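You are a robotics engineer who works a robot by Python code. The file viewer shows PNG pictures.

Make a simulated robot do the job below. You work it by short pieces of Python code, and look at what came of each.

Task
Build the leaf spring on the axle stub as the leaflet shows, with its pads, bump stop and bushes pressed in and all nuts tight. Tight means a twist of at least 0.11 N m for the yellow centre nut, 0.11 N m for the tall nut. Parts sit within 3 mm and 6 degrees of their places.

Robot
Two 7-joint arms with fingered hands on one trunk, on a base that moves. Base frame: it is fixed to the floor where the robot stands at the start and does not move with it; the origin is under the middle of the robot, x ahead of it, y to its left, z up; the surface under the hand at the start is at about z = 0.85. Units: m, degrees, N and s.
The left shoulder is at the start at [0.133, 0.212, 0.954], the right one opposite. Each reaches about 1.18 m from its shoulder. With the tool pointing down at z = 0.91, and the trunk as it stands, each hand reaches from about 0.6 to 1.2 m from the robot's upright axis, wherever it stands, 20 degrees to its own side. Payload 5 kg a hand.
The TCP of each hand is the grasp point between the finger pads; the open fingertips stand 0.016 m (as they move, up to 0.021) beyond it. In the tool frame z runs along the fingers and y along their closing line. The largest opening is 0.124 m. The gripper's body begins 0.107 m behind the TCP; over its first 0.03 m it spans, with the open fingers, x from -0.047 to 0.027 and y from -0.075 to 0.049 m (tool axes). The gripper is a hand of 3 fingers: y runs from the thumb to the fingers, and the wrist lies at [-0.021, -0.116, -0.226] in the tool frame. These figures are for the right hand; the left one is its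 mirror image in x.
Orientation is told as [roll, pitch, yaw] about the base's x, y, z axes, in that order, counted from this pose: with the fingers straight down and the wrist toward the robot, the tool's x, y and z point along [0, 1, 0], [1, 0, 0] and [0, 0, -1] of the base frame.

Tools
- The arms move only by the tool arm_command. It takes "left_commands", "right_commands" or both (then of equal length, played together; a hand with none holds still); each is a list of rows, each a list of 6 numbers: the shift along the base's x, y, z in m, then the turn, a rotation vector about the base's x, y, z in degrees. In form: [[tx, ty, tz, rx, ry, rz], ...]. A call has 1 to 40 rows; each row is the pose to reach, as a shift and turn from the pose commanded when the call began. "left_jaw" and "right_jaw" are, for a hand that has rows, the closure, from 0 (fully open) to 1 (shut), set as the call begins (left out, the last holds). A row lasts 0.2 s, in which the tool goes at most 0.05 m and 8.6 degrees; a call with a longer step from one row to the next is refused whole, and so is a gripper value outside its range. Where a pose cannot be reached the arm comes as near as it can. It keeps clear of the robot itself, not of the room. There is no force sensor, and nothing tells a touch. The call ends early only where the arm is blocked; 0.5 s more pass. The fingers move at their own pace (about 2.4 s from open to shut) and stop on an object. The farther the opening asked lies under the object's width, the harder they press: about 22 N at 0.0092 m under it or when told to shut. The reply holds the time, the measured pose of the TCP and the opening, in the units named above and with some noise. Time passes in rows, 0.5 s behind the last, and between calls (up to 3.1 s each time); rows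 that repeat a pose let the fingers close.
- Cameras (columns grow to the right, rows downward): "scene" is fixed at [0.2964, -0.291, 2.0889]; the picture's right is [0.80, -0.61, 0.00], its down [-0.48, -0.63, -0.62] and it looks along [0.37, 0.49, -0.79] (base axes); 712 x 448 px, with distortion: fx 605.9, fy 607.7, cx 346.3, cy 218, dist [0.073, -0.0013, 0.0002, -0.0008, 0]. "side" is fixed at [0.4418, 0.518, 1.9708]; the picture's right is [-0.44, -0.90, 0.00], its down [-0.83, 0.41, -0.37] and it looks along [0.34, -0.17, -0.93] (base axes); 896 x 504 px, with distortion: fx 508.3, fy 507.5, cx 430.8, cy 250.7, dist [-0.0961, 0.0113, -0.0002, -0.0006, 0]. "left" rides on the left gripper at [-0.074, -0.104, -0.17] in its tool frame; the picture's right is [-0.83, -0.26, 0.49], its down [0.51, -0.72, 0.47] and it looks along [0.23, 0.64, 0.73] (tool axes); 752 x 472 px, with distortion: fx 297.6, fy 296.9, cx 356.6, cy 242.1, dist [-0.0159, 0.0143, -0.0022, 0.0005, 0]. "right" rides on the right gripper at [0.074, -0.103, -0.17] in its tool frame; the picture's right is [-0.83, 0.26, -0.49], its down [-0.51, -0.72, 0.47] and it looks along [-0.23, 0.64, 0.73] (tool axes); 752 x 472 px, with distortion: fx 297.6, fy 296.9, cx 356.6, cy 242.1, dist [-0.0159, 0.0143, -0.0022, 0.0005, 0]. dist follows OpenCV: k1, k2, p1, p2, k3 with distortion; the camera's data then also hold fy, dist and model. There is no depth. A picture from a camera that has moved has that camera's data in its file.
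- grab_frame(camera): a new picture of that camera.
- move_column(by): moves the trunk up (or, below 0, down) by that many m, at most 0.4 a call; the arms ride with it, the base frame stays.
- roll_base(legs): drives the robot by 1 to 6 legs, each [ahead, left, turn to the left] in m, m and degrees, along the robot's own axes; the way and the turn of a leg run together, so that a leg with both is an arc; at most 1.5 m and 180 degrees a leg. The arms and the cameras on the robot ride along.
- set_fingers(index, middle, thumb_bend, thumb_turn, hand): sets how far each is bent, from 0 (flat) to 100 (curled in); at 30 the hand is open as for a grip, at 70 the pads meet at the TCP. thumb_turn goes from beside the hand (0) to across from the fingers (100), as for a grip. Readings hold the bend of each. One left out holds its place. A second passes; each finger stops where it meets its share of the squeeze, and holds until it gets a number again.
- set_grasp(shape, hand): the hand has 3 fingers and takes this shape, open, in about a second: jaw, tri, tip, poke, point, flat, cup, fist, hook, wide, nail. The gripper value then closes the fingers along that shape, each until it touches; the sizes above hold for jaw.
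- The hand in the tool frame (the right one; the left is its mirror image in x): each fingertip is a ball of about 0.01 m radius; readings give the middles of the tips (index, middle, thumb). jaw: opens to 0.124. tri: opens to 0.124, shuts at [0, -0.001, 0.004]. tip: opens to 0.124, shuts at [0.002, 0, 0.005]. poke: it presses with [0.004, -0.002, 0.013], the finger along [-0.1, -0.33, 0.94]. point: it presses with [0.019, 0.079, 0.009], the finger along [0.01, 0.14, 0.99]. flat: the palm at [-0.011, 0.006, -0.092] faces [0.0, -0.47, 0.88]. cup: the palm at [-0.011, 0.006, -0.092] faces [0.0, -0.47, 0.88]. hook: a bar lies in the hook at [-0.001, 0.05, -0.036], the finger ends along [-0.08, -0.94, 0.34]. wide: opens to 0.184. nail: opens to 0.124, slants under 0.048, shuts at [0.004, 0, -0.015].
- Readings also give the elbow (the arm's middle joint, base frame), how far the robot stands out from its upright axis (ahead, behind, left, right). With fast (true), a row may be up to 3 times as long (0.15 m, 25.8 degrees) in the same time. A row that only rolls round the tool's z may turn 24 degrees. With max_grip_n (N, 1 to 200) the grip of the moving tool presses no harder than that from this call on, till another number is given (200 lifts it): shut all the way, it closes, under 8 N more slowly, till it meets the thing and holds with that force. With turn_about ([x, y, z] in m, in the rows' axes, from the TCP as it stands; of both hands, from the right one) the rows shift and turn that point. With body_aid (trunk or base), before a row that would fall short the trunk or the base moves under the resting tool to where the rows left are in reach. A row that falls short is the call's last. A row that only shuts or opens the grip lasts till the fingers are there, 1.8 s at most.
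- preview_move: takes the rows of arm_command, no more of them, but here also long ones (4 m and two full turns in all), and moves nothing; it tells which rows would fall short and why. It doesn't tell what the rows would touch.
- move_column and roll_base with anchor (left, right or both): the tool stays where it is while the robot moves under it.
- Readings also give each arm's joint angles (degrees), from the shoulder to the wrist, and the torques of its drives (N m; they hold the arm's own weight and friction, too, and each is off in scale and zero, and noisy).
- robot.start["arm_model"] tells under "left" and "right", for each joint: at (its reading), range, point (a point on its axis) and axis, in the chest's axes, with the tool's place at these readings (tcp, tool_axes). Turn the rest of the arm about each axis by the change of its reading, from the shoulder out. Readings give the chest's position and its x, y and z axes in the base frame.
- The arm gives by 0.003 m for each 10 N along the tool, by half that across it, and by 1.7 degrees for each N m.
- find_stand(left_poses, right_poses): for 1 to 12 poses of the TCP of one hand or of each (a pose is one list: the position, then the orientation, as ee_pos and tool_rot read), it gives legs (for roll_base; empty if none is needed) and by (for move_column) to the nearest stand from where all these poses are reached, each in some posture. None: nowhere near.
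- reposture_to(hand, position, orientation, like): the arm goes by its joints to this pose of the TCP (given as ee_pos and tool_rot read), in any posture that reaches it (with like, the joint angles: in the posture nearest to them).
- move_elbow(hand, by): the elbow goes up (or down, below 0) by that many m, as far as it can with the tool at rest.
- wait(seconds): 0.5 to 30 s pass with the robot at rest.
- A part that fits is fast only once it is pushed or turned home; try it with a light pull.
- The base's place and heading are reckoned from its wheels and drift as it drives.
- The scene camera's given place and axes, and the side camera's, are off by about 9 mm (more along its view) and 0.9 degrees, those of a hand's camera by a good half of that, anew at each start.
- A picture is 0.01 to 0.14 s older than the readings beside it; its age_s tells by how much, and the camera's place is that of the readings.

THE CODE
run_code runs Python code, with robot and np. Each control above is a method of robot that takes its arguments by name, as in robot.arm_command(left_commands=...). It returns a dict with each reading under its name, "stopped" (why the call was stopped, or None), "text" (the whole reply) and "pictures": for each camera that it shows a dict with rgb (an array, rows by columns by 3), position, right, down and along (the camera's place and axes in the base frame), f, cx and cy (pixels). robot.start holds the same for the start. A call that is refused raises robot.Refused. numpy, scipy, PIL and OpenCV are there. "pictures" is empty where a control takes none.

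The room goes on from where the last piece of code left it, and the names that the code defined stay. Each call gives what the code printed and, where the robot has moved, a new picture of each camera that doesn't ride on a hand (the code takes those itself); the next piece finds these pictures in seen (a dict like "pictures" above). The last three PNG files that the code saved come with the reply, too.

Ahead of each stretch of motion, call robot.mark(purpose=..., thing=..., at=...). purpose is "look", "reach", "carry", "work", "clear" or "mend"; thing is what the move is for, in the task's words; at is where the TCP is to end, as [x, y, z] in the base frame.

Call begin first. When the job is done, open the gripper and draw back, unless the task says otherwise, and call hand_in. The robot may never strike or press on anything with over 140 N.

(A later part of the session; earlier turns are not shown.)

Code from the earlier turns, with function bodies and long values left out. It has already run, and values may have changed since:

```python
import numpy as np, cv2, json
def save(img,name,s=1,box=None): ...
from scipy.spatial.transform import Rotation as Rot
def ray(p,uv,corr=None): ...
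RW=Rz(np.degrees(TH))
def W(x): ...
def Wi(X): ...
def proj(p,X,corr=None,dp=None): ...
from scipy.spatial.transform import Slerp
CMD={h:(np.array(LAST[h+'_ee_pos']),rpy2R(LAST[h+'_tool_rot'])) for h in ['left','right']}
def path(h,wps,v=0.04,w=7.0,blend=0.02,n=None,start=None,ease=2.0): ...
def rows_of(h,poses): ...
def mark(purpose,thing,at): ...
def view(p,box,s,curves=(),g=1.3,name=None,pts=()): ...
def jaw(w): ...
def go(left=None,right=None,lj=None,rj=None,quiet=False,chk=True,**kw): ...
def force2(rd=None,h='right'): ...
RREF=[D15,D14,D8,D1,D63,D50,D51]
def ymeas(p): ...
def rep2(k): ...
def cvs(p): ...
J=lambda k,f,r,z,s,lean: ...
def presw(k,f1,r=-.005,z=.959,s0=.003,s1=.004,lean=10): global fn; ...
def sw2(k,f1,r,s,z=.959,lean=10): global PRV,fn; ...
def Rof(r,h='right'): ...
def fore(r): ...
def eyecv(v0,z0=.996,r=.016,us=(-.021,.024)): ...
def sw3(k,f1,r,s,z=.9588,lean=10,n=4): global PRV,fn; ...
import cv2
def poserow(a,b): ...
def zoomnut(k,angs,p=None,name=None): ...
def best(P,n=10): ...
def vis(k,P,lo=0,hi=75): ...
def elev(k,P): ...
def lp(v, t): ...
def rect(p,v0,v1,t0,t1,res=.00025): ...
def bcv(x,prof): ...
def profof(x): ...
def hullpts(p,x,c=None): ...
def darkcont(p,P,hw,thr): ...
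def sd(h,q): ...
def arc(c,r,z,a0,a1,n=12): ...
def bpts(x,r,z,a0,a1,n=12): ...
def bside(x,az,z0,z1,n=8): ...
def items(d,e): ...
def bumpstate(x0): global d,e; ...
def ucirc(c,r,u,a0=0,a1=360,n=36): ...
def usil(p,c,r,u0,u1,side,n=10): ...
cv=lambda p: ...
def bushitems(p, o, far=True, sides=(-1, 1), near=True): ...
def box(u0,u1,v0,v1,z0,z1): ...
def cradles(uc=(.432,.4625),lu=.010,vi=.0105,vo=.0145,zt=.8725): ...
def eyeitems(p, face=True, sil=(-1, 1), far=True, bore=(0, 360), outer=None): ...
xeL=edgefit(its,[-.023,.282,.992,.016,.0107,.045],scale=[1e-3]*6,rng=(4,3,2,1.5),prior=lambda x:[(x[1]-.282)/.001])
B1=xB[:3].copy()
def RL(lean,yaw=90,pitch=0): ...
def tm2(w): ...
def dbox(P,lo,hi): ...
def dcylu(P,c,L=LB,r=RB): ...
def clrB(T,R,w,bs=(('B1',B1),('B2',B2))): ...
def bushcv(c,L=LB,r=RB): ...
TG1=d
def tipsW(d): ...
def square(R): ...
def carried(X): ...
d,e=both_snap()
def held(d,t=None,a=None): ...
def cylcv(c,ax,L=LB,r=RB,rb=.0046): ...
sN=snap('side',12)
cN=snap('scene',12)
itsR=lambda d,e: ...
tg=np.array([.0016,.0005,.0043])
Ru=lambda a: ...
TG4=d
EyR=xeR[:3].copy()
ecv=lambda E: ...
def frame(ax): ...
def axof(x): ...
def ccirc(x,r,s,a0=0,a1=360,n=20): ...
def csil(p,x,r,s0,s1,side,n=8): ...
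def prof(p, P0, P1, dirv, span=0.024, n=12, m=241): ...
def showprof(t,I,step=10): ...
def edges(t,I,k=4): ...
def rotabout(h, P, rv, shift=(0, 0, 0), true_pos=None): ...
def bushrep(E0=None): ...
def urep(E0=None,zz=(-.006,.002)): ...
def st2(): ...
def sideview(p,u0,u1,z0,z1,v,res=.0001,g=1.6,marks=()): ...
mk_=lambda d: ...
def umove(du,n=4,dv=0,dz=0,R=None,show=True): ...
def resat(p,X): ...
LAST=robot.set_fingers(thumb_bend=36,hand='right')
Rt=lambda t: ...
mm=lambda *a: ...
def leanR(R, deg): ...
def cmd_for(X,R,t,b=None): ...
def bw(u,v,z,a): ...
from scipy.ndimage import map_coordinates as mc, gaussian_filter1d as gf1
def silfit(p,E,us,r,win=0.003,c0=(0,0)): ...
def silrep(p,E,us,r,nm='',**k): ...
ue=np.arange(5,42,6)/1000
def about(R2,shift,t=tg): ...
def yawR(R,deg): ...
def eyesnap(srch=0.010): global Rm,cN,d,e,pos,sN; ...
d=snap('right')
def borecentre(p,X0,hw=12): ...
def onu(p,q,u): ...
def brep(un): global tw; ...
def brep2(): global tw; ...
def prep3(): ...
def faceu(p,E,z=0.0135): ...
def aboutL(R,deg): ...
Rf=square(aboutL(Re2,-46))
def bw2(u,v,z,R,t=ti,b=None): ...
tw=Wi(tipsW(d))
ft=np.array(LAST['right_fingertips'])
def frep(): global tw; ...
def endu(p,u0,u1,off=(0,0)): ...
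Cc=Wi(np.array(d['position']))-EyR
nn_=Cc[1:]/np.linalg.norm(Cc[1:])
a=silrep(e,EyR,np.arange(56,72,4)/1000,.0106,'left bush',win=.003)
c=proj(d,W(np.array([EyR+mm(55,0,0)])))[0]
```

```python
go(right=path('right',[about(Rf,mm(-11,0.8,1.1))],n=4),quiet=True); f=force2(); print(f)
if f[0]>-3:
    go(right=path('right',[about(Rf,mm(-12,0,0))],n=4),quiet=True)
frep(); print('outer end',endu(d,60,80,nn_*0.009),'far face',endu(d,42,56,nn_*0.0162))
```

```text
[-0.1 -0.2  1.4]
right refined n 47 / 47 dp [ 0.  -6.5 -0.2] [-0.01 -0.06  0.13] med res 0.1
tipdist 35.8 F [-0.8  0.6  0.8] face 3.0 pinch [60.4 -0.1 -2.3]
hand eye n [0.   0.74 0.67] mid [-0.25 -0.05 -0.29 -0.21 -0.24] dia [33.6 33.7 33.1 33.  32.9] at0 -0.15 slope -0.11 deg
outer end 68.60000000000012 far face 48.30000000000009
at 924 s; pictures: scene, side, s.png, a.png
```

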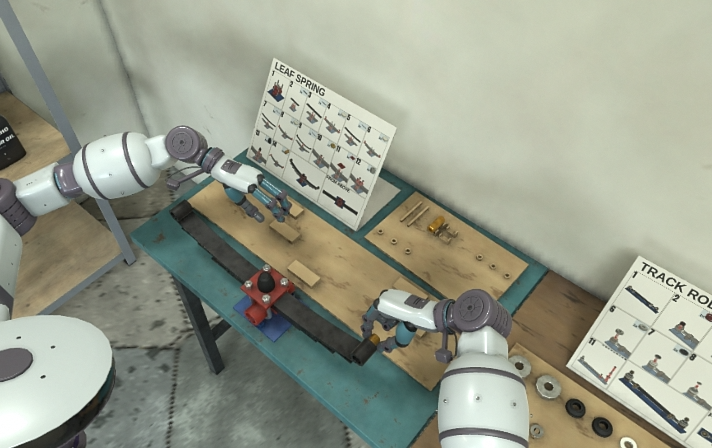

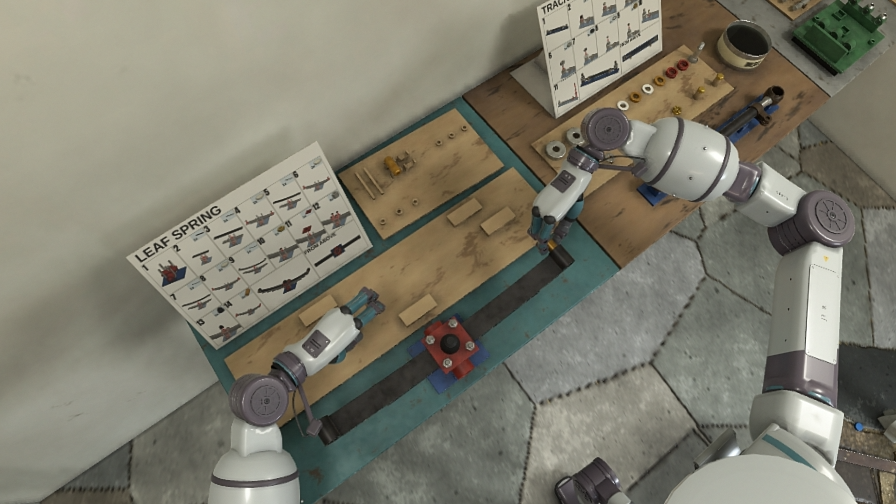

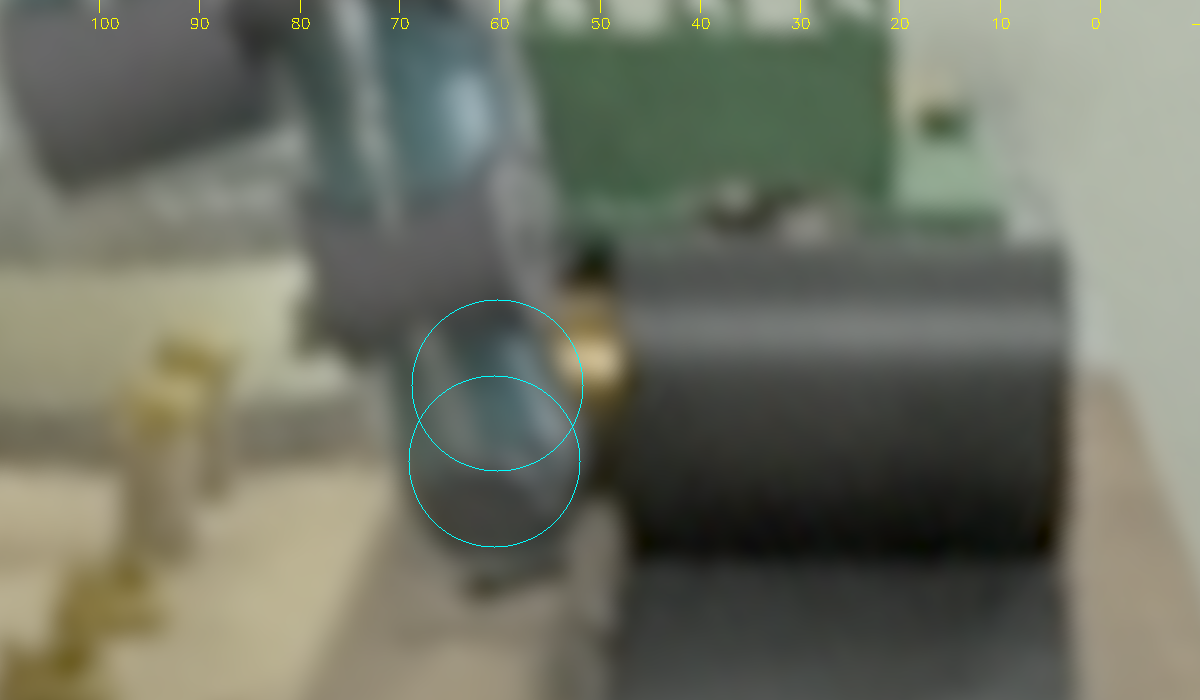

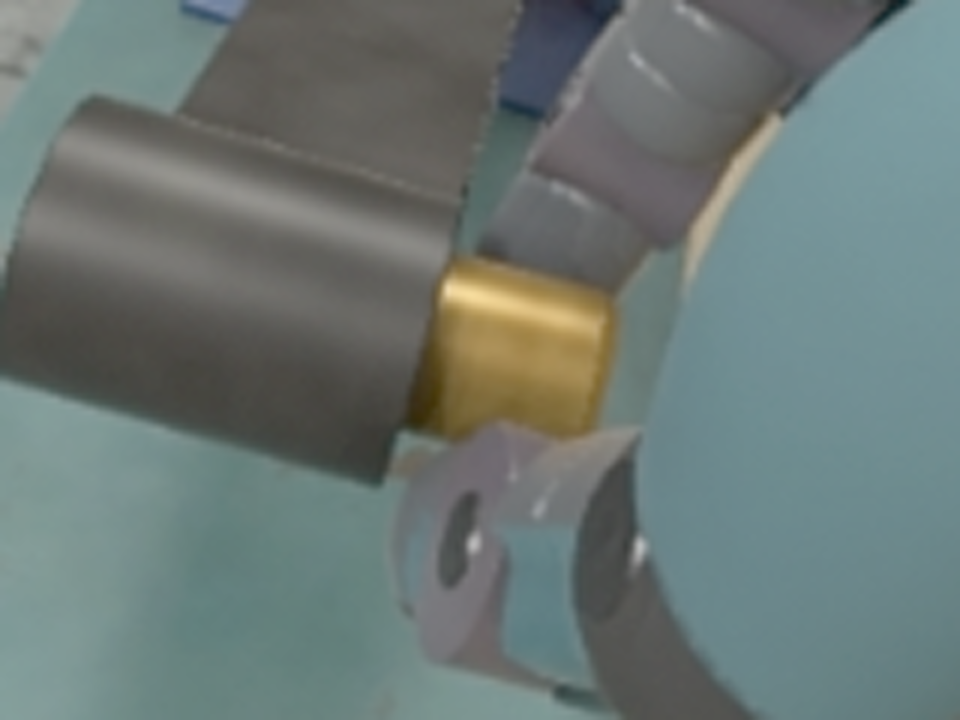

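```python
c0=Wi(CMD['right'][0])
mark('work','right bush',tuple(c0+mm(-1,-26.5,-0.8)))
pp=[CMD['right']]*2+path('right',[(c0+mm(18,0,0),Rf),(c0+mm(27,-8,-0.5),Rf),(c0+mm(27,-22,-0.8),Rf),(c0+mm(22,-26.5,-0.8),Rf),(c0+mm(9,-26.5,-0.8),Rf)],n=12,blend=0.004)
go(right=pp,rj=jaw(.030))
def frep2():
    f=force2(); eyesnap(); fu=faceu(e,EyR)
    print('F',f,'near face %.1f'%fu,'index',np.round((Wi(tipsW(d))[0]-EyR)*1000,1)); urep()
    im=sideview(e,-.02,.10,-.030,.040,EyR[1],marks=mk_(d)); save(im,'b.png')
    c=proj(d,W(np.array([EyR+mm(35,0,0)])))[0]
    view(d,(c[0]-70,c[1]-50,c[0]+70,c[1]+50),7,g=1.8,name='a.png')
    return f
frep2()
```

```text
right t 928.0 at [  46.8 -313.6  991.5] err [-3.1 -3.3 -0.6] [ 0.05 -0.01 -0.07] w 0.0307 bend [60.0, 93.0, 61.0, 100.0] elb [-0.26 -0.67  1.11]
   right joints allow a turn about the tool's z of [240.0, -100.0]
right refined n 46 / 46 dp [ 0.1 -6.2  0.9] [ 0.04 -0.07  0.11] med res 0.11
F [-0.7  0.3  0.2] near face 2.9 index [69.8 -2.3  2.8]
u edges [(-3.8, 4.0), (-0.4, 0.7), (2.8, 12.0), (5.6, 0.9), (48.6, 3.7), (52.8, 1.0), (54.0, 1.2)]
yellow -2:0.27 0:0.28 2:0.25 4:0.30 46:0.28 48:0.65 50:0.83 52:0.94 54:0.95 56:0.97 58:0.97 60:0.87
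at 928 s; pictures: scene, side, b.png, a.png
```

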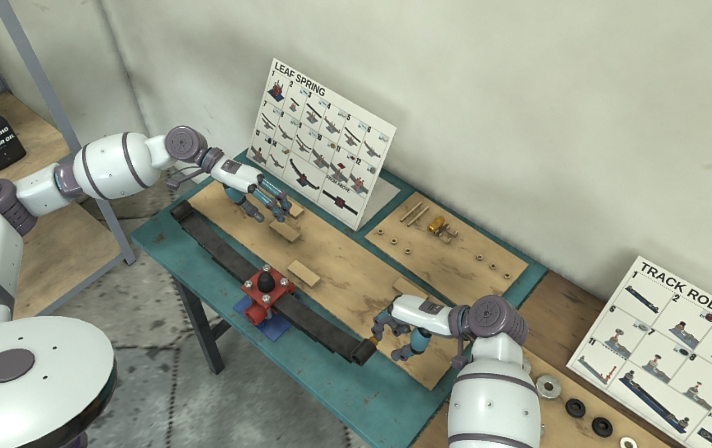

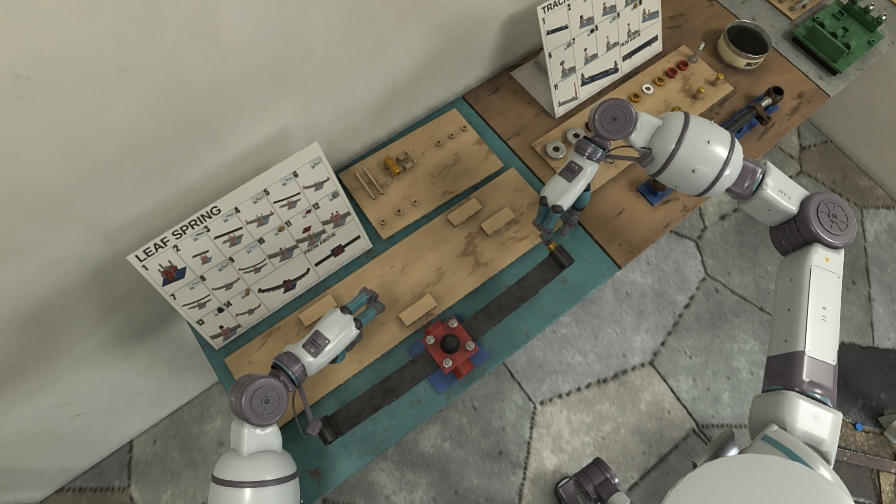

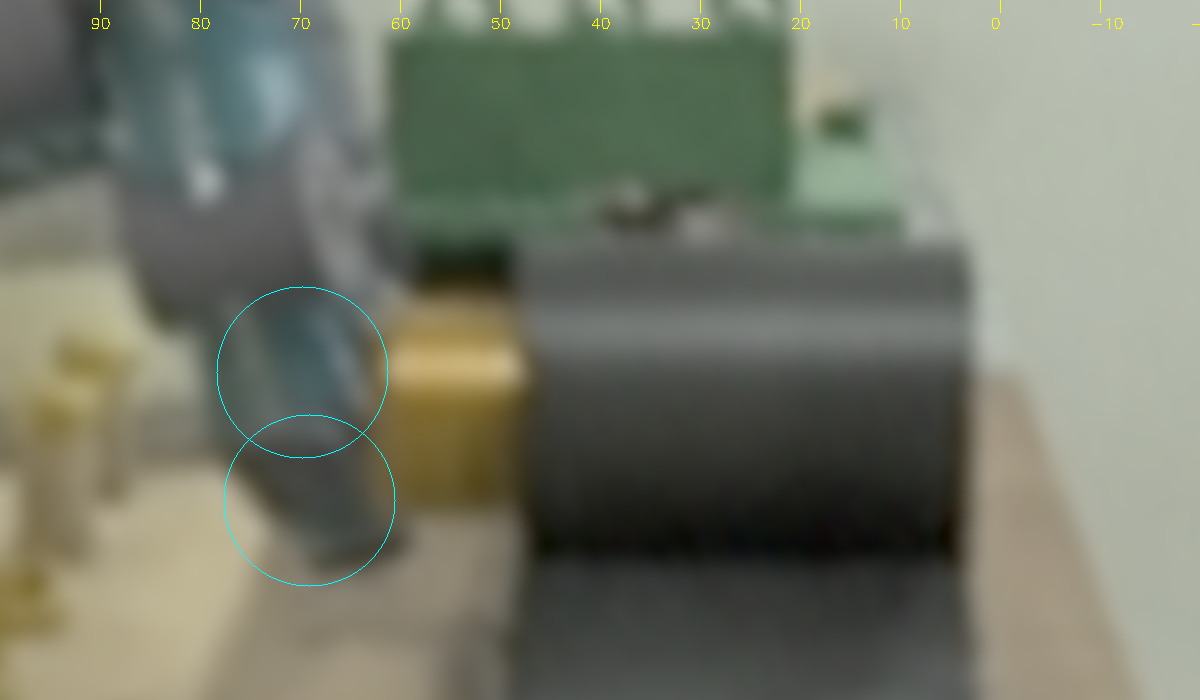

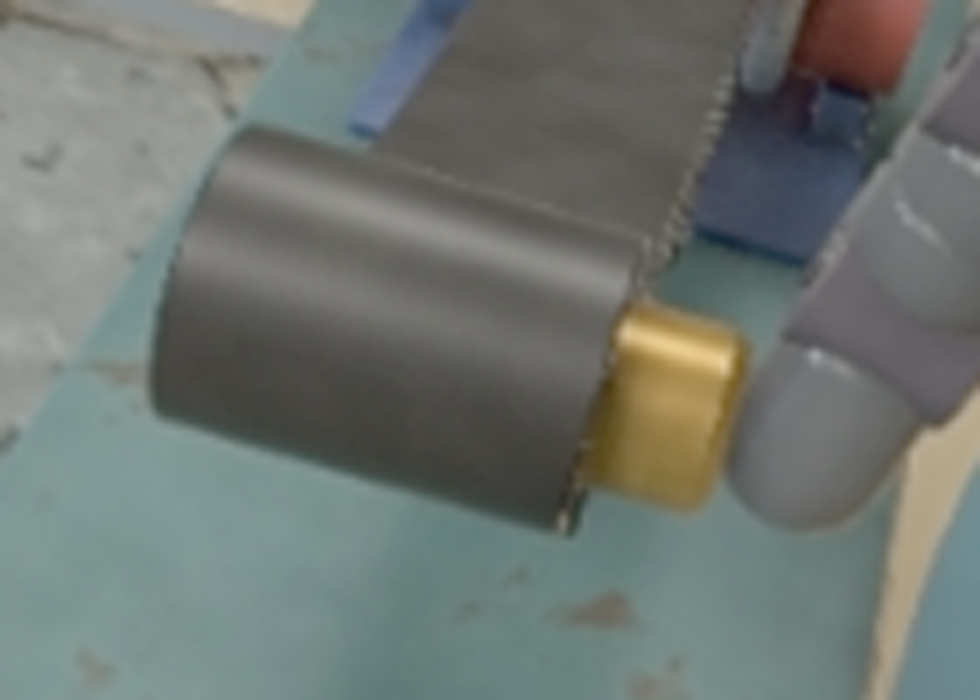

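```python
for du,dv in ((-4.5,1.5),(-3.5,0),(-2.5,0)):
    go(right=path('right',[about(Rf,mm(du,dv,0))],n=3),quiet=True)
    f=frep2()
    if f[0]<-2.5: break
```

```text
right refined n 50 / 53 dp [ 0.1 -4.7 -0.1] [ 0.03 -0.06  0.12] med res 0.13
F [-0.6  0.8  0.2] near face 2.6 index [64.9  0.6  2.5]
u edges [(-3.8, 3.6), (2.0, 13.1), (47.6, 3.1), (48.4, 3.4), (52.8, 1.4), (55.8, 2.8), (58.2, 3.1)]
yellow -2:0.27 0:0.27 2:0.26 4:0.27 46:0.32 48:0.67 50:0.87 52:0.99 54:0.89 56:0.76 58:0.32
right refined n 48 / 51 dp [ 0.1 -6.2  0. ] [ 0.03 -0.02  0.13] med res 0.14
F [-0.4 -0.   0.3] near face 2.2 index [63.3 -0.4  2.4]
u edges [(-4.0, 3.5), (1.8, 12.8), (47.2, 3.1), (47.8, 3.1), (54.0, 1.8), (54.8, 1.7), (55.6, 1.8)]
yellow -2:0.27 0:0.26 2:0.28 46:0.39 48:0.71 50:0.89 52:0.88 54:0.68
right refined n 47 / 50 dp [ 0.5 -5.9  0.5] [ 0.03 -0.01  0.07] med res 0.14
F [-0.4  0.5 -0.1] near face 2.1 index [61.1 -0.7  2.3]
u edges [(-4.0, 3.7), (1.8, 13.4), (4.6, 1.2), (47.8, 3.2), (48.4, 3.0), (52.0, 2.2), (53.8, 1.7)]
yellow -2:0.27 0:0.26 2:0.28 46:0.40 48:0.73 50:0.81 52:0.69
at 931 s; pictures: scene, side, b.png, a.png
```

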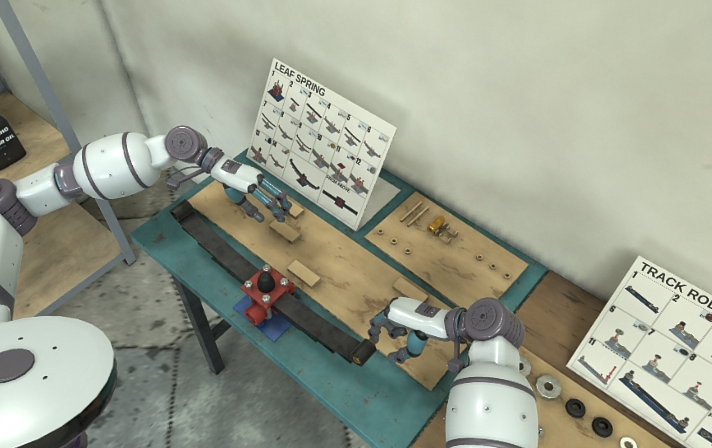

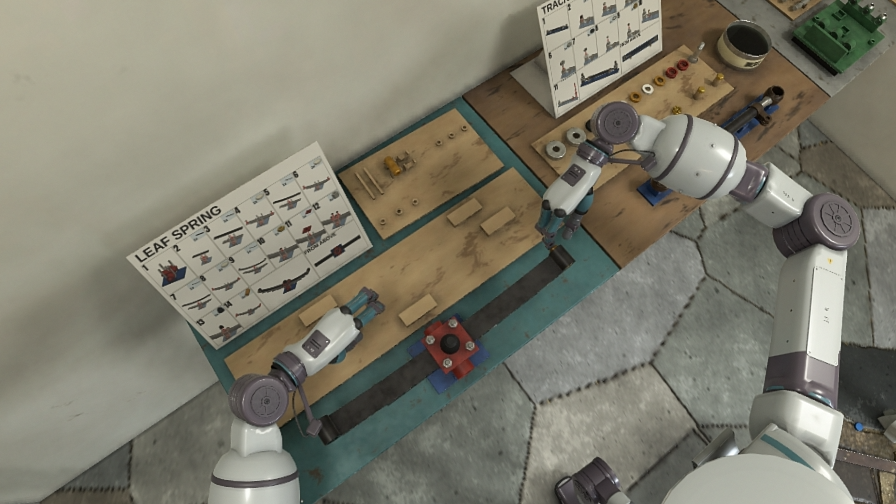

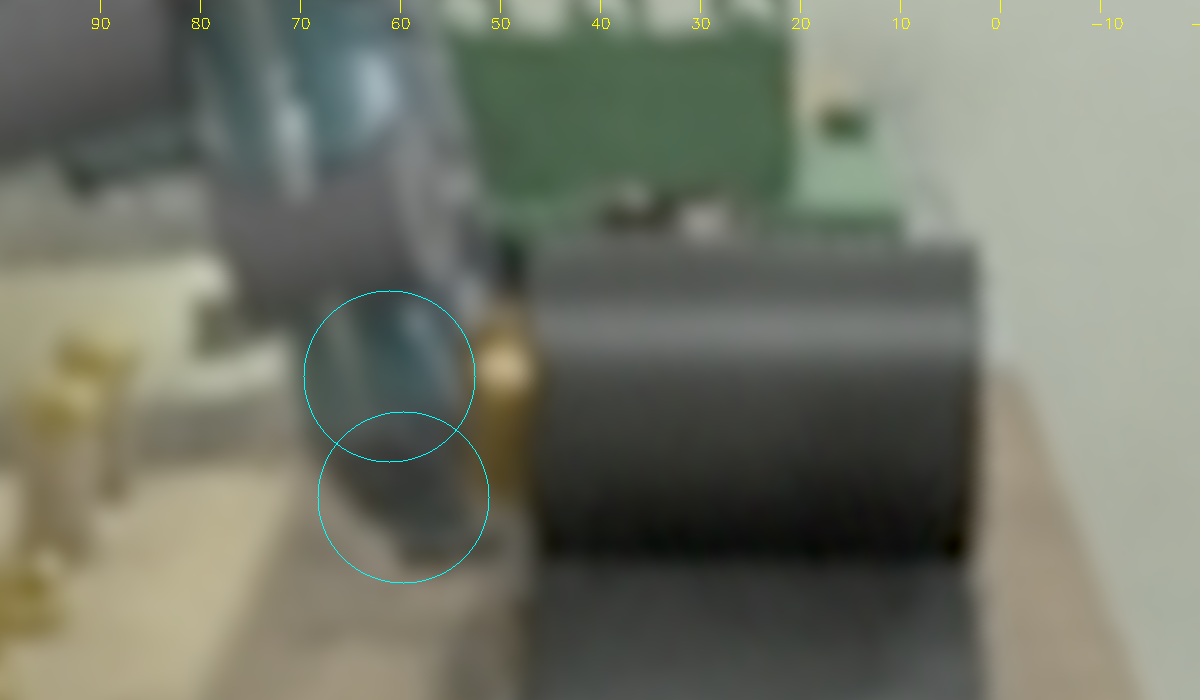

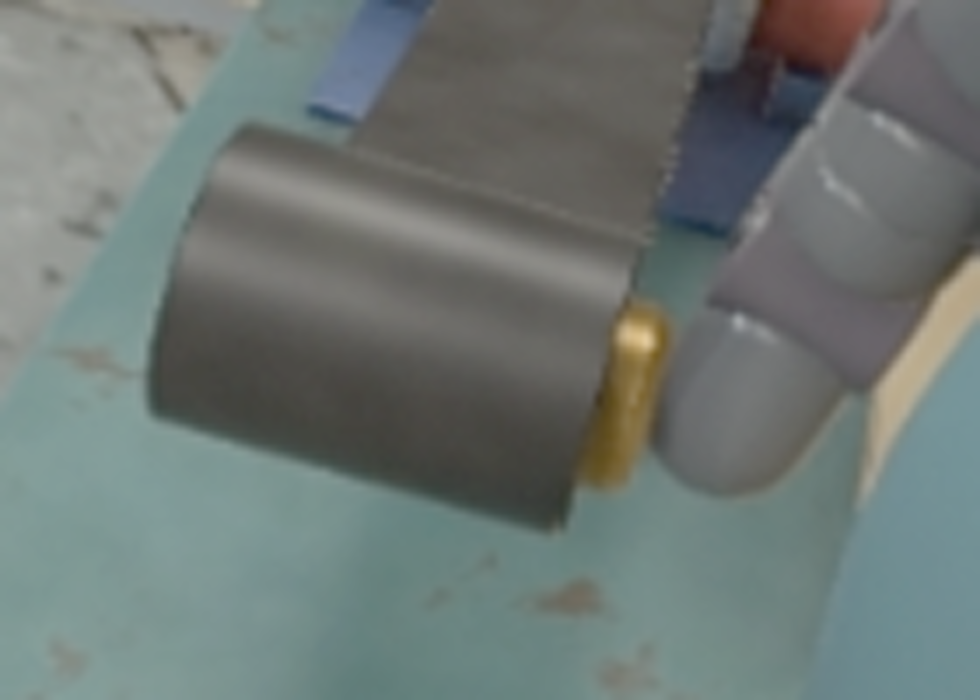

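```python
go(right=path('right',[about(Rf,mm(-2.5,0,0))],n=3),quiet=True)
f=frep2()
Cc=Wi(np.array(d['position']))-EyR; nn_=Cc[1:]/np.linalg.norm(Cc[1:])
print('outer end',endu(d,48.5,56,nn_*0.009))
```

```text
right refined n 45 / 45 dp [-0.5 -6.3  0.2] [ 0.02 -0.    0.1 ] med res 0.12
F [-0.5  0.3  0.3] near face 1.5 index [56.9 -0.8  3.1]
u edges [(-3.8, 3.1), (-1.2, 6.8), (-0.8, 6.9), (0.0, 6.7), (49.8, 1.7), (52.2, 1.1), (58.4, 1.6)]
yellow -2:0.34 0:0.57 2:0.65 48:0.35
outer end 49.600000000000016
at 932 s; pictures: scene, side, b.png, a.png
```

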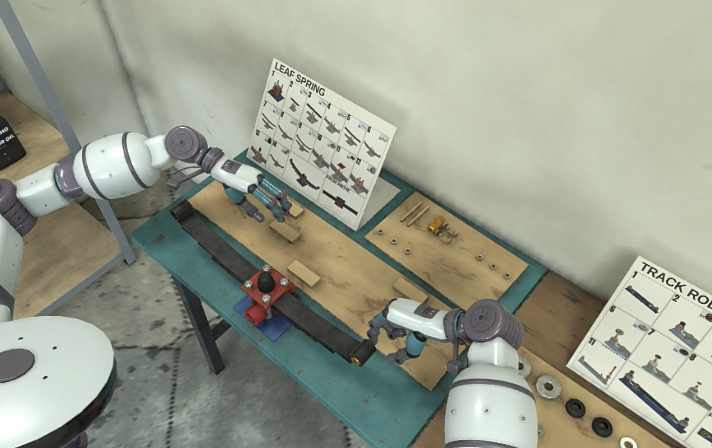

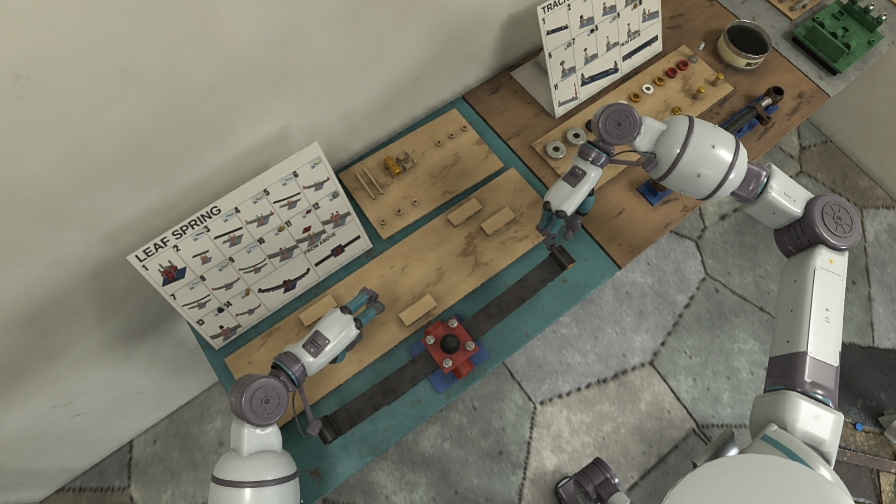

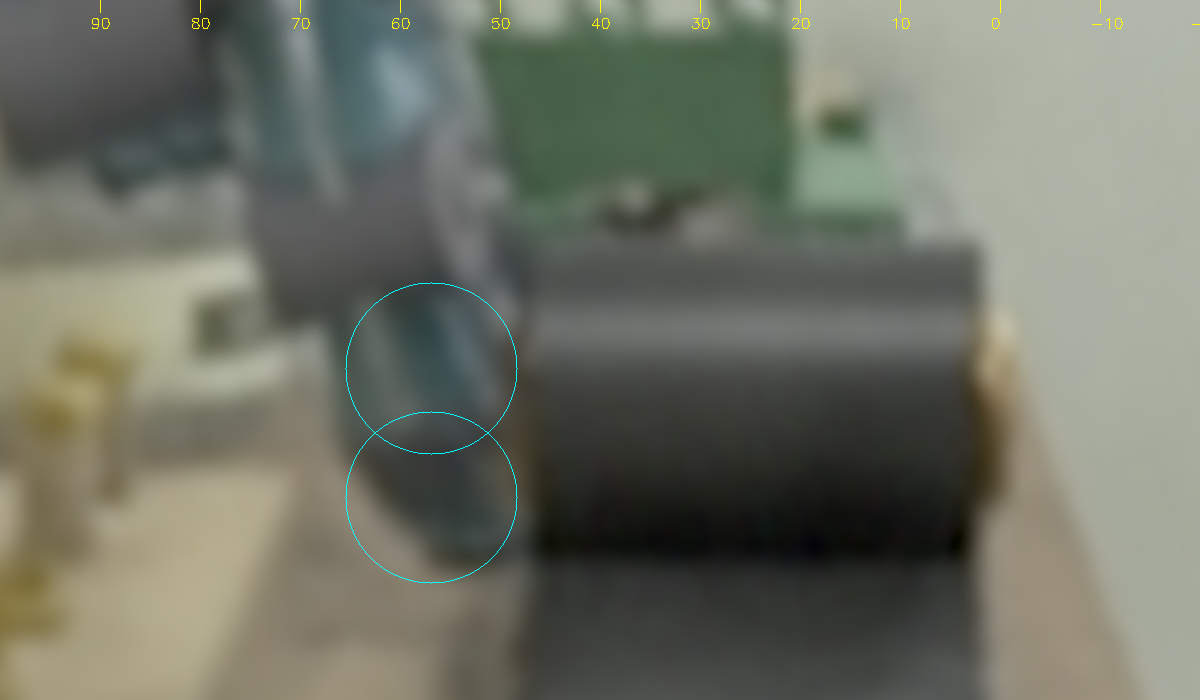

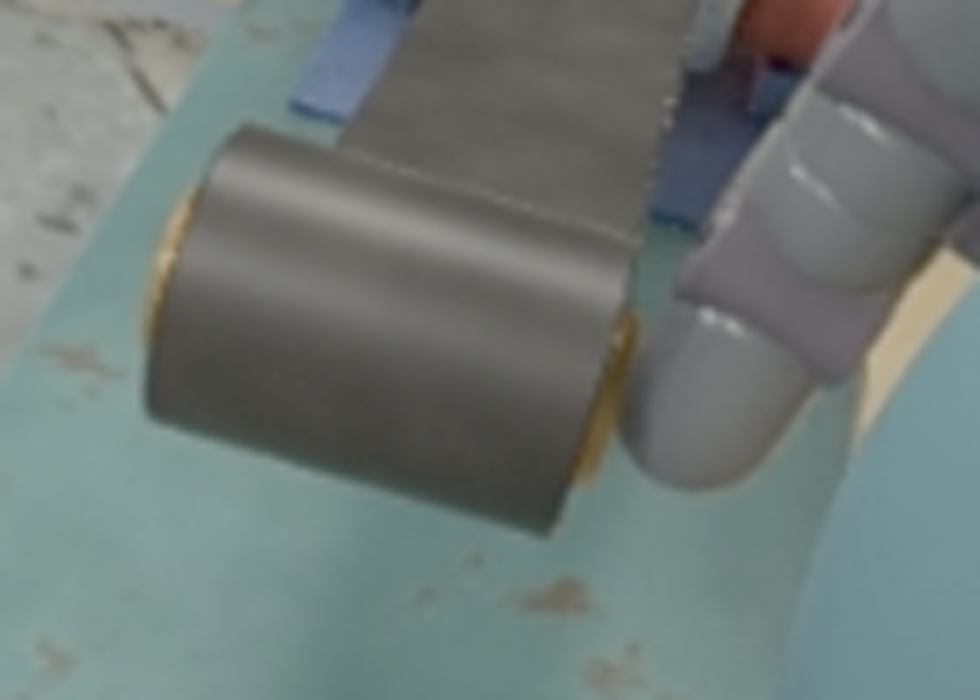

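```python
def onz(p,q,z):
    C,w=ray(p,q); return Wi(C+w*(z-C[2])/w[2])
print('rack foot',onz(cN,(130,262),0.0),'shelf corner?',onz(cN,(120,240),0.15),onz(cN,(80,150),0.9),onz(cN,(80,150),0.7))
print('table left corner',onz(cN,(131,237),0.8465),onz(cN,(250,148),0.8465))
print('L',Wi(CMD['left'][0]),Wi(np.array(LAST['left_elbow'])),'cam',Wi(np.array(e['position'])),RW.T@np.array(e['along']))
print('chest',Wi(np.array(LAST['chest position'])), LAST['robot x, y, heading'])
save(cN['rgb'],'a.png',s=2)
print(np.round(RW.T@RL(25,90,0),2)); print(np.round(RW.T@RL(25,-90,0),2))
B1c=np.array([0.4485,-0.165,0.8763])
for h in ('right','left'):
  for yaw,L in ((-90,20),(-90,30),(90,20)):
    R=RL(L,yaw,0)
    pp=[(W(B1c+mm(0,0,60)),R),(W(B1c),R)]
    try:
        r=robot.preview_move(**{h+'_commands':rows_of(h,pp)}); print(h,yaw,L,r['text'][:420].replace('\n',' | '))
    except Exception as ex: print(h,yaw,L,ex)
```

```text
rack foot [0.0649 1.0199 0.    ] shelf corner? [0.0684 1.021  0.15  ] [-0.0077  0.7341  0.9   ] [0.0632 0.9581 0.7   ]
table left corner [-0.0872  0.4232  0.8465] [0.3414 0.4292 0.8465]
L [0.1258 0.11   0.9947] [-0.2885  0.5595  1.0295] cam [0.0078 0.2649 1.0736] [ 0.4666 -0.8536 -0.2316]
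chest [-0.5421 -0.0622  1.123 ] [0.0042, 0.2294, 10.1]
[[-0.91  0.    0.42]
 [ 0.    1.    0.  ]
 [-0.42  0.   -0.91]]
[[ 0.91  0.    0.42]
 [ 0.   -1.    0.  ]
 [ 0.42  0.   -0.91]]
right -90 20 every row is in reach | right fingertips at the last pose, as now bent (base frame): [[1.084, 0.292, 0.873], [1.045, 0.314, 0.926], [1.073, 0.341, 0.873]]
right -90 30 every row is in reach | right fingertips at the last pose, as now bent (base frame): [[1.085, 0.292, 0.873], [1.037, 0.312, 0.92], [1.074, 0.341, 0.873]]
right 90 20 every row is in reach | right fingertips at the last pose, as now bent (base frame): [[1.072, 0.339, 0.871], [1.07, 0.31, 0.935], [1.082, 0.29, 0.873]]
left -90 20 left hand would fall short: row 1, 2 (row 1: the arm is stretched; short by 0.019 m and 2.0 degrees; the last pose is in reach with the trunk moved by -0.1 m; with body_aid the robot looks for a place from which the rows are in reach) | left fingertips at the last pose, as now bent (base frame): [[1.079, 0.278, 0.868], [1.1, 0.282, 0.876], [1.071, 0.357, 0.873]]
left -90 30 every row is in reach | left fingertips at the last pose, as now bent (base frame): [[1.08, 0.278, 0.867], [1.1, 0.282, 0.879], [1.072, 0.357, 0.873]]
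left 90 20 left hand would fall short: row 1, 2 (row 1: the arm is stretched; short by 0.026 m and 9.0 degrees; no clear posture reaches the last pose from here; it does with the base 0.071 m ahead and -0.071 to the left and the trunk moved by -0.15; with body_aid the robot looks for a place from which the rows are in reach) | left fingertips at the last pose, as now bent (base frame): [[1.08, 0.357, 0.874], [1.058, 0.353, 0.866]
at 932 s; pictures: scene, side, a.png
```

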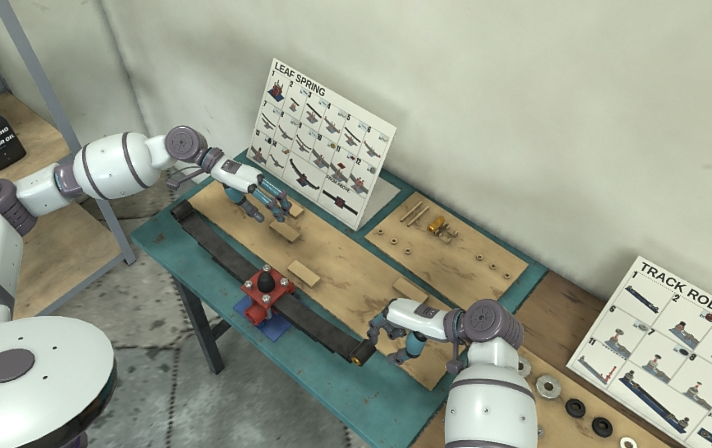

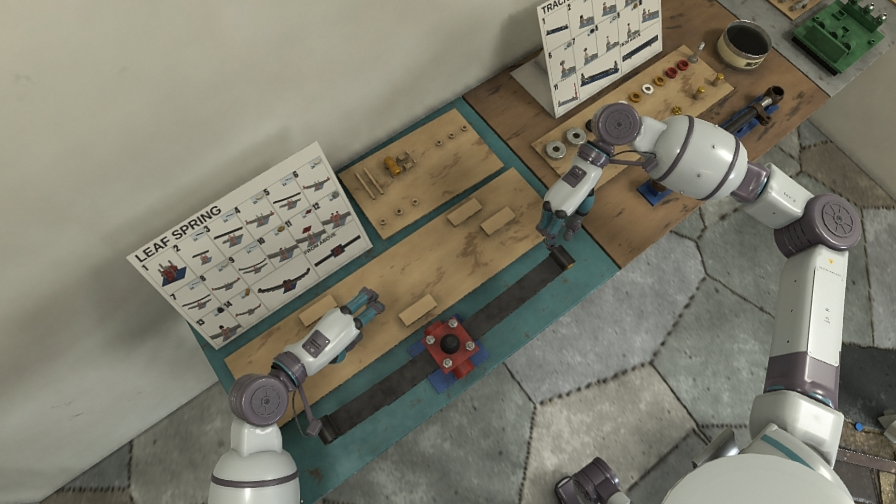

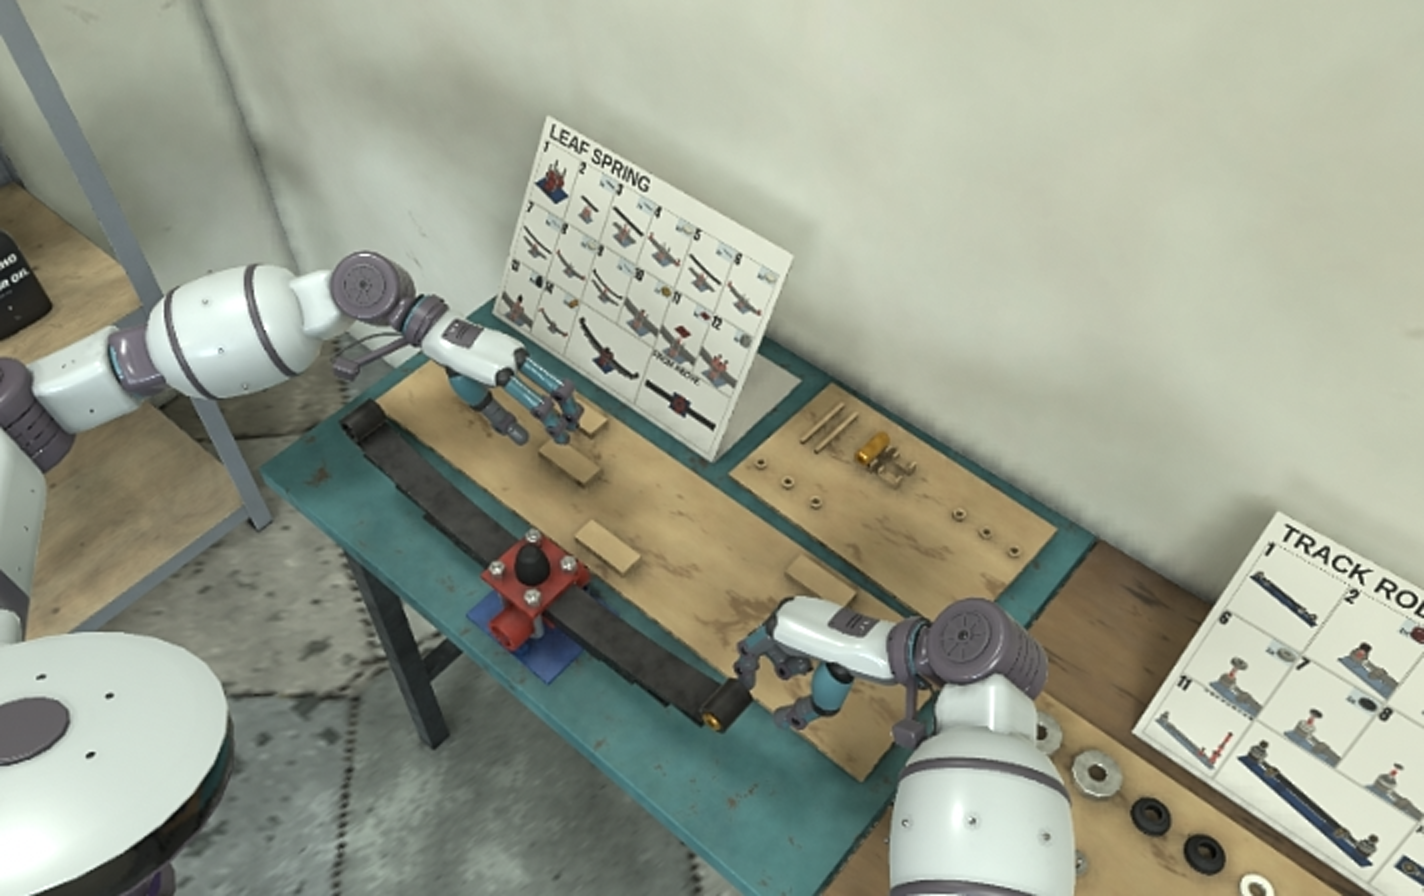

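```python
for k in ['TG1','TG2','TG3','TG4','TG5']:
    p=globals()[k]
    try:
        q,ar=borecentre(p,B1,hw=11); C,w=ray(p,q); X=Wi(C+w*(0.8763-C[2])/w[2]); print(k,np.round(X*1000,1),round(ar))
    except Exception as ex: print(k,ex)
silrep(TG4,B1,np.array([6,14,22,30])/1000,.0106,'TG4')
silrep(TG1,B1,np.array([6,14,22,30,38])/1000,.0106,'TG1')
EyL=np.array([-0.020,0.281,0.992]); print(xeL)
a=silrep(sN,EyL,ue,.0162,'side eyeL',win=.004); a=silrep(cN,EyL,ue,.0162,'scene eyeL',win=.004)
a=silrep(sN,EyR,ue,.0162,'side eyeR',win=.004); a=silrep(cN,EyR,ue,.0162,'scene eyeR',win=.004)
Rg4=square(RL(24,90,-6)); print(np.round(RW.T@Rg4,3))
Rg4=square(RL(24,90,6)); print(np.round(RW.T@Rg4,3))
```

```text
TG1 [ 423.3 -165.9  876.3] 54
TG2 [ 423.6 -163.9  876.3] 68
TG3 [ 423.6 -163.9  876.3] 67
TG4 [ 424.  -163.2  876.3] 60
TG5 [ 423.9 -163.3  876.3] 65
TG4 n [0.   0.49 0.87] mid [-0.3   1.47  1.13 -0.67] dia [23.8 21.6 22.5 22.8] at0 0.73 slope -1.03 deg
TG1 n [0.   0.58 0.81] mid [-1.19  0.67  0.62 -0.32  0.34] dia [18.7 19.9 22.  21.8 23.2] at0 -0.55 slope 1.49 deg
[-0.0285  0.2684  0.993   0.0154  0.0116  0.0434]
side eyeL n [0.   0.99 0.14] mid [ 1.04  1.    0.98  0.77 -1.18 -1.2   1.33] dia [32.2 32.4 32.8 31.8 27.8 28.6 32.9] at0 1.17 slope -1.94 deg
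scene eyeL n [0.   0.77 0.64] mid [-1.5  -1.26 -1.56 -1.62 -1.23 -1.56 -0.4 ] dia [33.5 32.6 33.2 33.6 33.3 33.9 32.5] at0 -1.72 slope 1.03 deg
side eyeR n [ 0.    0.91 -0.41] mid [2.16 2.21 2.1  2.29 2.1  1.8  1.86] dia [32.6 32.7 32.7 33.  32.5 32.3 32.3] at0 2.31 slope -0.58 deg
scene eyeR n [0.   0.96 0.29] mid [1.71 1.4  1.33 1.78 1.75 1.5  1.85] dia [32.2 31.5 31.9 32.3 32.3 32.  32.6] at0 1.47 slope 0.35 deg
[[-0.912  0.045  0.408]
 [ 0.08   0.994  0.069]
 [-0.402  0.095 -0.91 ]]
[[-0.913  0.046  0.405]
 [ 0.003  0.994 -0.106]
 [-0.407 -0.095 -0.908]]
at 932 s; pictures: none, as the robot has not moved
```

```python
Rg4=square(RL(24,90,-6)); PB=np.array([0.4472,-0.1638,0.8770]); bT=mm(-2.5,-6,-1)
gB=cmd_for(PB,Rg4,tg,bT); c0=Wi(CMD['right'][0])
Rmid=Slerp([0,1],Rot.from_matrix([Rf,Rg4]))([0.55]).as_matrix()[0]
wR=[(c0+mm(18,0,3),Rf),(c0+mm(70,15,35),Rf),(np.array([0.30,-0.20,0.99]),Rmid),(gB+mm(-15,0,55),Rg4),(gB+mm(-4,0,15),Rg4)]
pR=path('right',wR,v=0.04); print(len(pR))
l0=Wi(CMD['left'][0]); RLc=CMD['left'][1]
wL=[(l0+mm(-5,150,15),RLc),(np.array([0.100,0.445,0.950]),RLc)]
pL=path('left',wL,n=len(pR))
print(robot.preview_move(right_commands=rows_of('right',pR),left_commands=rows_of('left',pL))['text'][:300])
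for sgn in (-1,1):
  for Lf in (0,35):
    ys=[(gB+mm(0,0,40),Rg4),(np.array([0.33,-0.15,1.02]),yawR(Rg4,sgn*40)),(np.array([0.14,0.0,1.07]),yawR(Rg4,sgn*100)),(np.array([-0.05,0.2,1.06]),yawR(Rg4,sgn*160)),(np.array([-0.065,0.28,1.0]),yawR(Rg4,sgn*179.9)),(np.array([-0.03,0.28,0.996]),leanR(yawR(Rg4,sgn*179.9),Lf))]
    pp=[pR[-1]]+[(W(p),R) for p,R in ys]
    r=robot.preview_move(right_commands=rows_of('right',pp)); print(sgn,Lf,r['text'][:500].replace('\n',' | '))
```

```text
15
every row is in reach
left fingertips at the last pose, as now bent (base frame): [[0.633, 0.82, 0.968], [0.653, 0.83, 0.968], [0.612, 0.883, 0.924]]
right fingertips at the last pose, as now bent (base frame): [[1.069, 0.345, 0.895], [1.063, 0.31, 0.955], [1.077, 0.296, 0.892]]
-1 0 right hand would fall short: row 5, 6, 7 (row 5: the arm would meet the robot's body; short by 0.042 m and 10.0 degrees; no clear posture reaches the last pose from here; it does with the base 0.071 m ahead and 0.071 to the left and the trunk moved by 0.15; it does with the tool turned by [27.0, 3.0, -12.0] degrees about the base axes; with body_aid the robot looks for a place from which the rows are in reach) | right fingertips at the last pose, as now bent (base frame): [[0.529, 0.643, 0.993], [
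-1 35 right hand would fall short: row 5, 6, 7 (row 5: the arm would meet the robot's body; short by 0.042 m and 10.0 degrees; no clear posture reaches the last pose from here; it does with the base 0.071 m ahead and 0.071 to the left; it does with the tool turned by [15.0, 1.0, 3.0] degrees about the base axes; with body_aid the robot looks for a place from which the rows are in reach) | right fingertips at the last pose, as now bent (base frame): [[0.531, 0.643, 0.993], [0.501, 0.672, 1.05], [0.524, 0
1 0 right hand would fall short: row 5, 6, 7 (row 5: joint 5, 6 at its end (1 is at the shoulder); short by 0.182 m and 42.0 degrees; no clear posture reaches the last pose from here; it does with the base 0.071 m ahead and 0.071 to the left and the trunk moved by 0.15; it does with the tool turned by [27.0, 2.0, -12.0] degrees about the base axes; with body_aid the robot looks for a place from which the rows are in reach) | right fingertips at the last pose, as now bent (base frame): [[0.529, 0.643, 
1 35 right hand would fall short: row 5, 6, 7 (row 5: joint 5, 6 at its end (1 is at the shoulder); short by 0.182 m and 42.0 degrees; no clear posture reaches the last pose from here; it does with the base 0.071 m ahead and 0.071 to the left; it does with the tool turned by [15.0, 1.0, 3.0] degrees about the base axes; with body_aid the robot looks for a place from which the rows are in reach) | right fingertips at the last pose, as now bent (base frame): [[0.531, 0.643, 0.993], [0.501, 0.672, 1.05],
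at 932 s; pictures: scene, side
```

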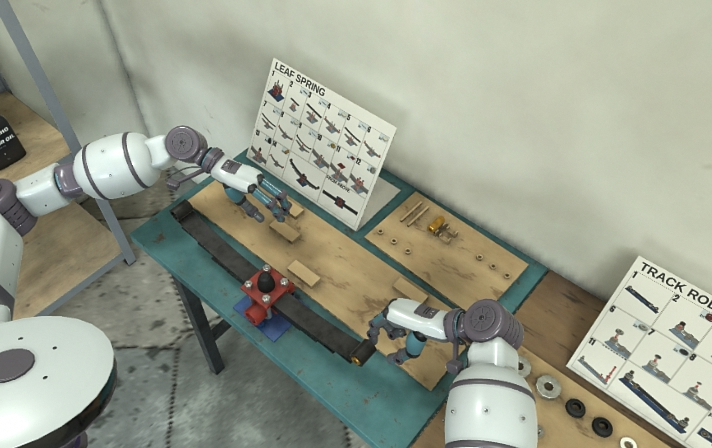

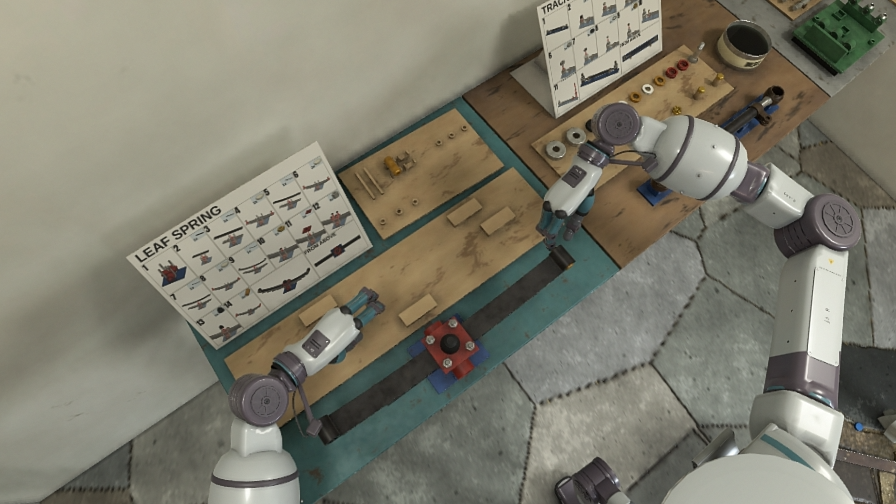

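```python
def rollR(R,deg): return RW@Rot.from_rotvec([np.radians(deg),0,0]).as_matrix()@RW.T@R
for ro in (25,35,45):
  for Lf in (30,40):
    Ri=rollR(yawR(Rg4,-179.9),ro)
    Ri2=square(rollR(leanR(yawR(Rg4,-179.9),Lf),ro))
    def Rt_(t): return yawR(rollR(Rg4,-ro*t),-179.9*t)
    ys=[(gB+mm(0,0,40),Rg4),(np.array([0.33,-0.15,1.02]),Rt_(.25)),(np.array([0.14,0.0,1.07]),Rt_(.55)),(np.array([-0.05,0.2,1.06]),Rt_(.88)),(np.array([-0.065,0.28,1.0]),Rt_(1)),(np.array([-0.045,0.28,0.996]),Ri),(np.array([-0.03,0.28,0.996]),Ri2),(np.array([-0.06,0.30,0.996]),Ri2)]
    pp=[pR[-1]]+[(W(p),R) for p,R in ys]
    r=robot.preview_move(right_commands=rows_of('right',pp)); print(ro,Lf,np.round(RW.T@Ri[:,2],2),np.round(RW.T@Ri2[:,2],2),r['text'][:330].replace('\n',' | '))
```

```text
25 30 [-0.41  0.32 -0.85] [ 0.1   0.36 -0.93] right hand would fall short: row 7, 9 (row 7: the arm would meet the other arm; short by 0.021 m and 0.0 degrees; another posture of the arm reaches the last pose; with body_aid the robot looks for a place from which the rows are in reach) | right fingertips at the last pose, as now bent (base frame): [[0.497, 0.661, 0.983], [0.47
25 40 [-0.41  0.32 -0.85] [ 0.27  0.35 -0.9 ] right hand would fall short: row 7, 8, 9 (row 7: the arm would meet the other arm; short by 0.021 m and 0.0 degrees; another posture of the arm reaches the last pose; with body_aid the robot looks for a place from which the rows are in reach) | right fingertips at the last pose, as now bent (base frame): [[0.498, 0.661, 0.983], [0
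35 30 [-0.41  0.47 -0.79] [ 0.1   0.51 -0.85] right hand would fall short: row 9 (row 9: joint 1, 7 at its end (1 is at the shoulder); short by 0.037 m and 1.0 degrees; another posture of the arm reaches the last pose; with body_aid the robot looks for a place from which the rows are in reach) | right fingertips at the last pose, as now bent (base frame): [[0.497, 0.664, 0.98
35 40 [-0.41  0.47 -0.79] [ 0.27  0.5  -0.82] right hand would fall short: row 8, 9 (row 8: joint 1, 7 at its end (1 is at the shoulder); short by 0.002 m and 14.0 degrees; another posture of the arm reaches the last pose; with body_aid the robot looks for a place from which the rows are in reach) | right fingertips at the last pose, as now bent (base frame): [[0.498, 0.664, 
45 30 [-0.41  0.59 -0.69] [ 0.1   0.65 -0.75] right hand would fall short: row 9 (row 9: joint 1, 7 at its end (1 is at the shoulder); short by 0.026 m and 2.0 degrees; another posture of the arm reaches the last pose; with body_aid the robot looks for a place from which the rows are in reach) | right fingertips at the last pose, as now bent (base frame): [[0.496, 0.667, 0.97
45 40 [-0.41  0.59 -0.69] [ 0.27  0.64 -0.72] right hand would fall short: row 8, 9 (row 8: joint 1, 7 at its end (1 is at the shoulder); short by 0.003 m and 15.0 degrees; another posture of the arm reaches the last pose; with body_aid the robot looks for a place from which the rows are in reach) | right fingertips at the last pose, as now bent (base frame): [[0.497, 0.667,
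at 932 s; pictures: scene, side
```

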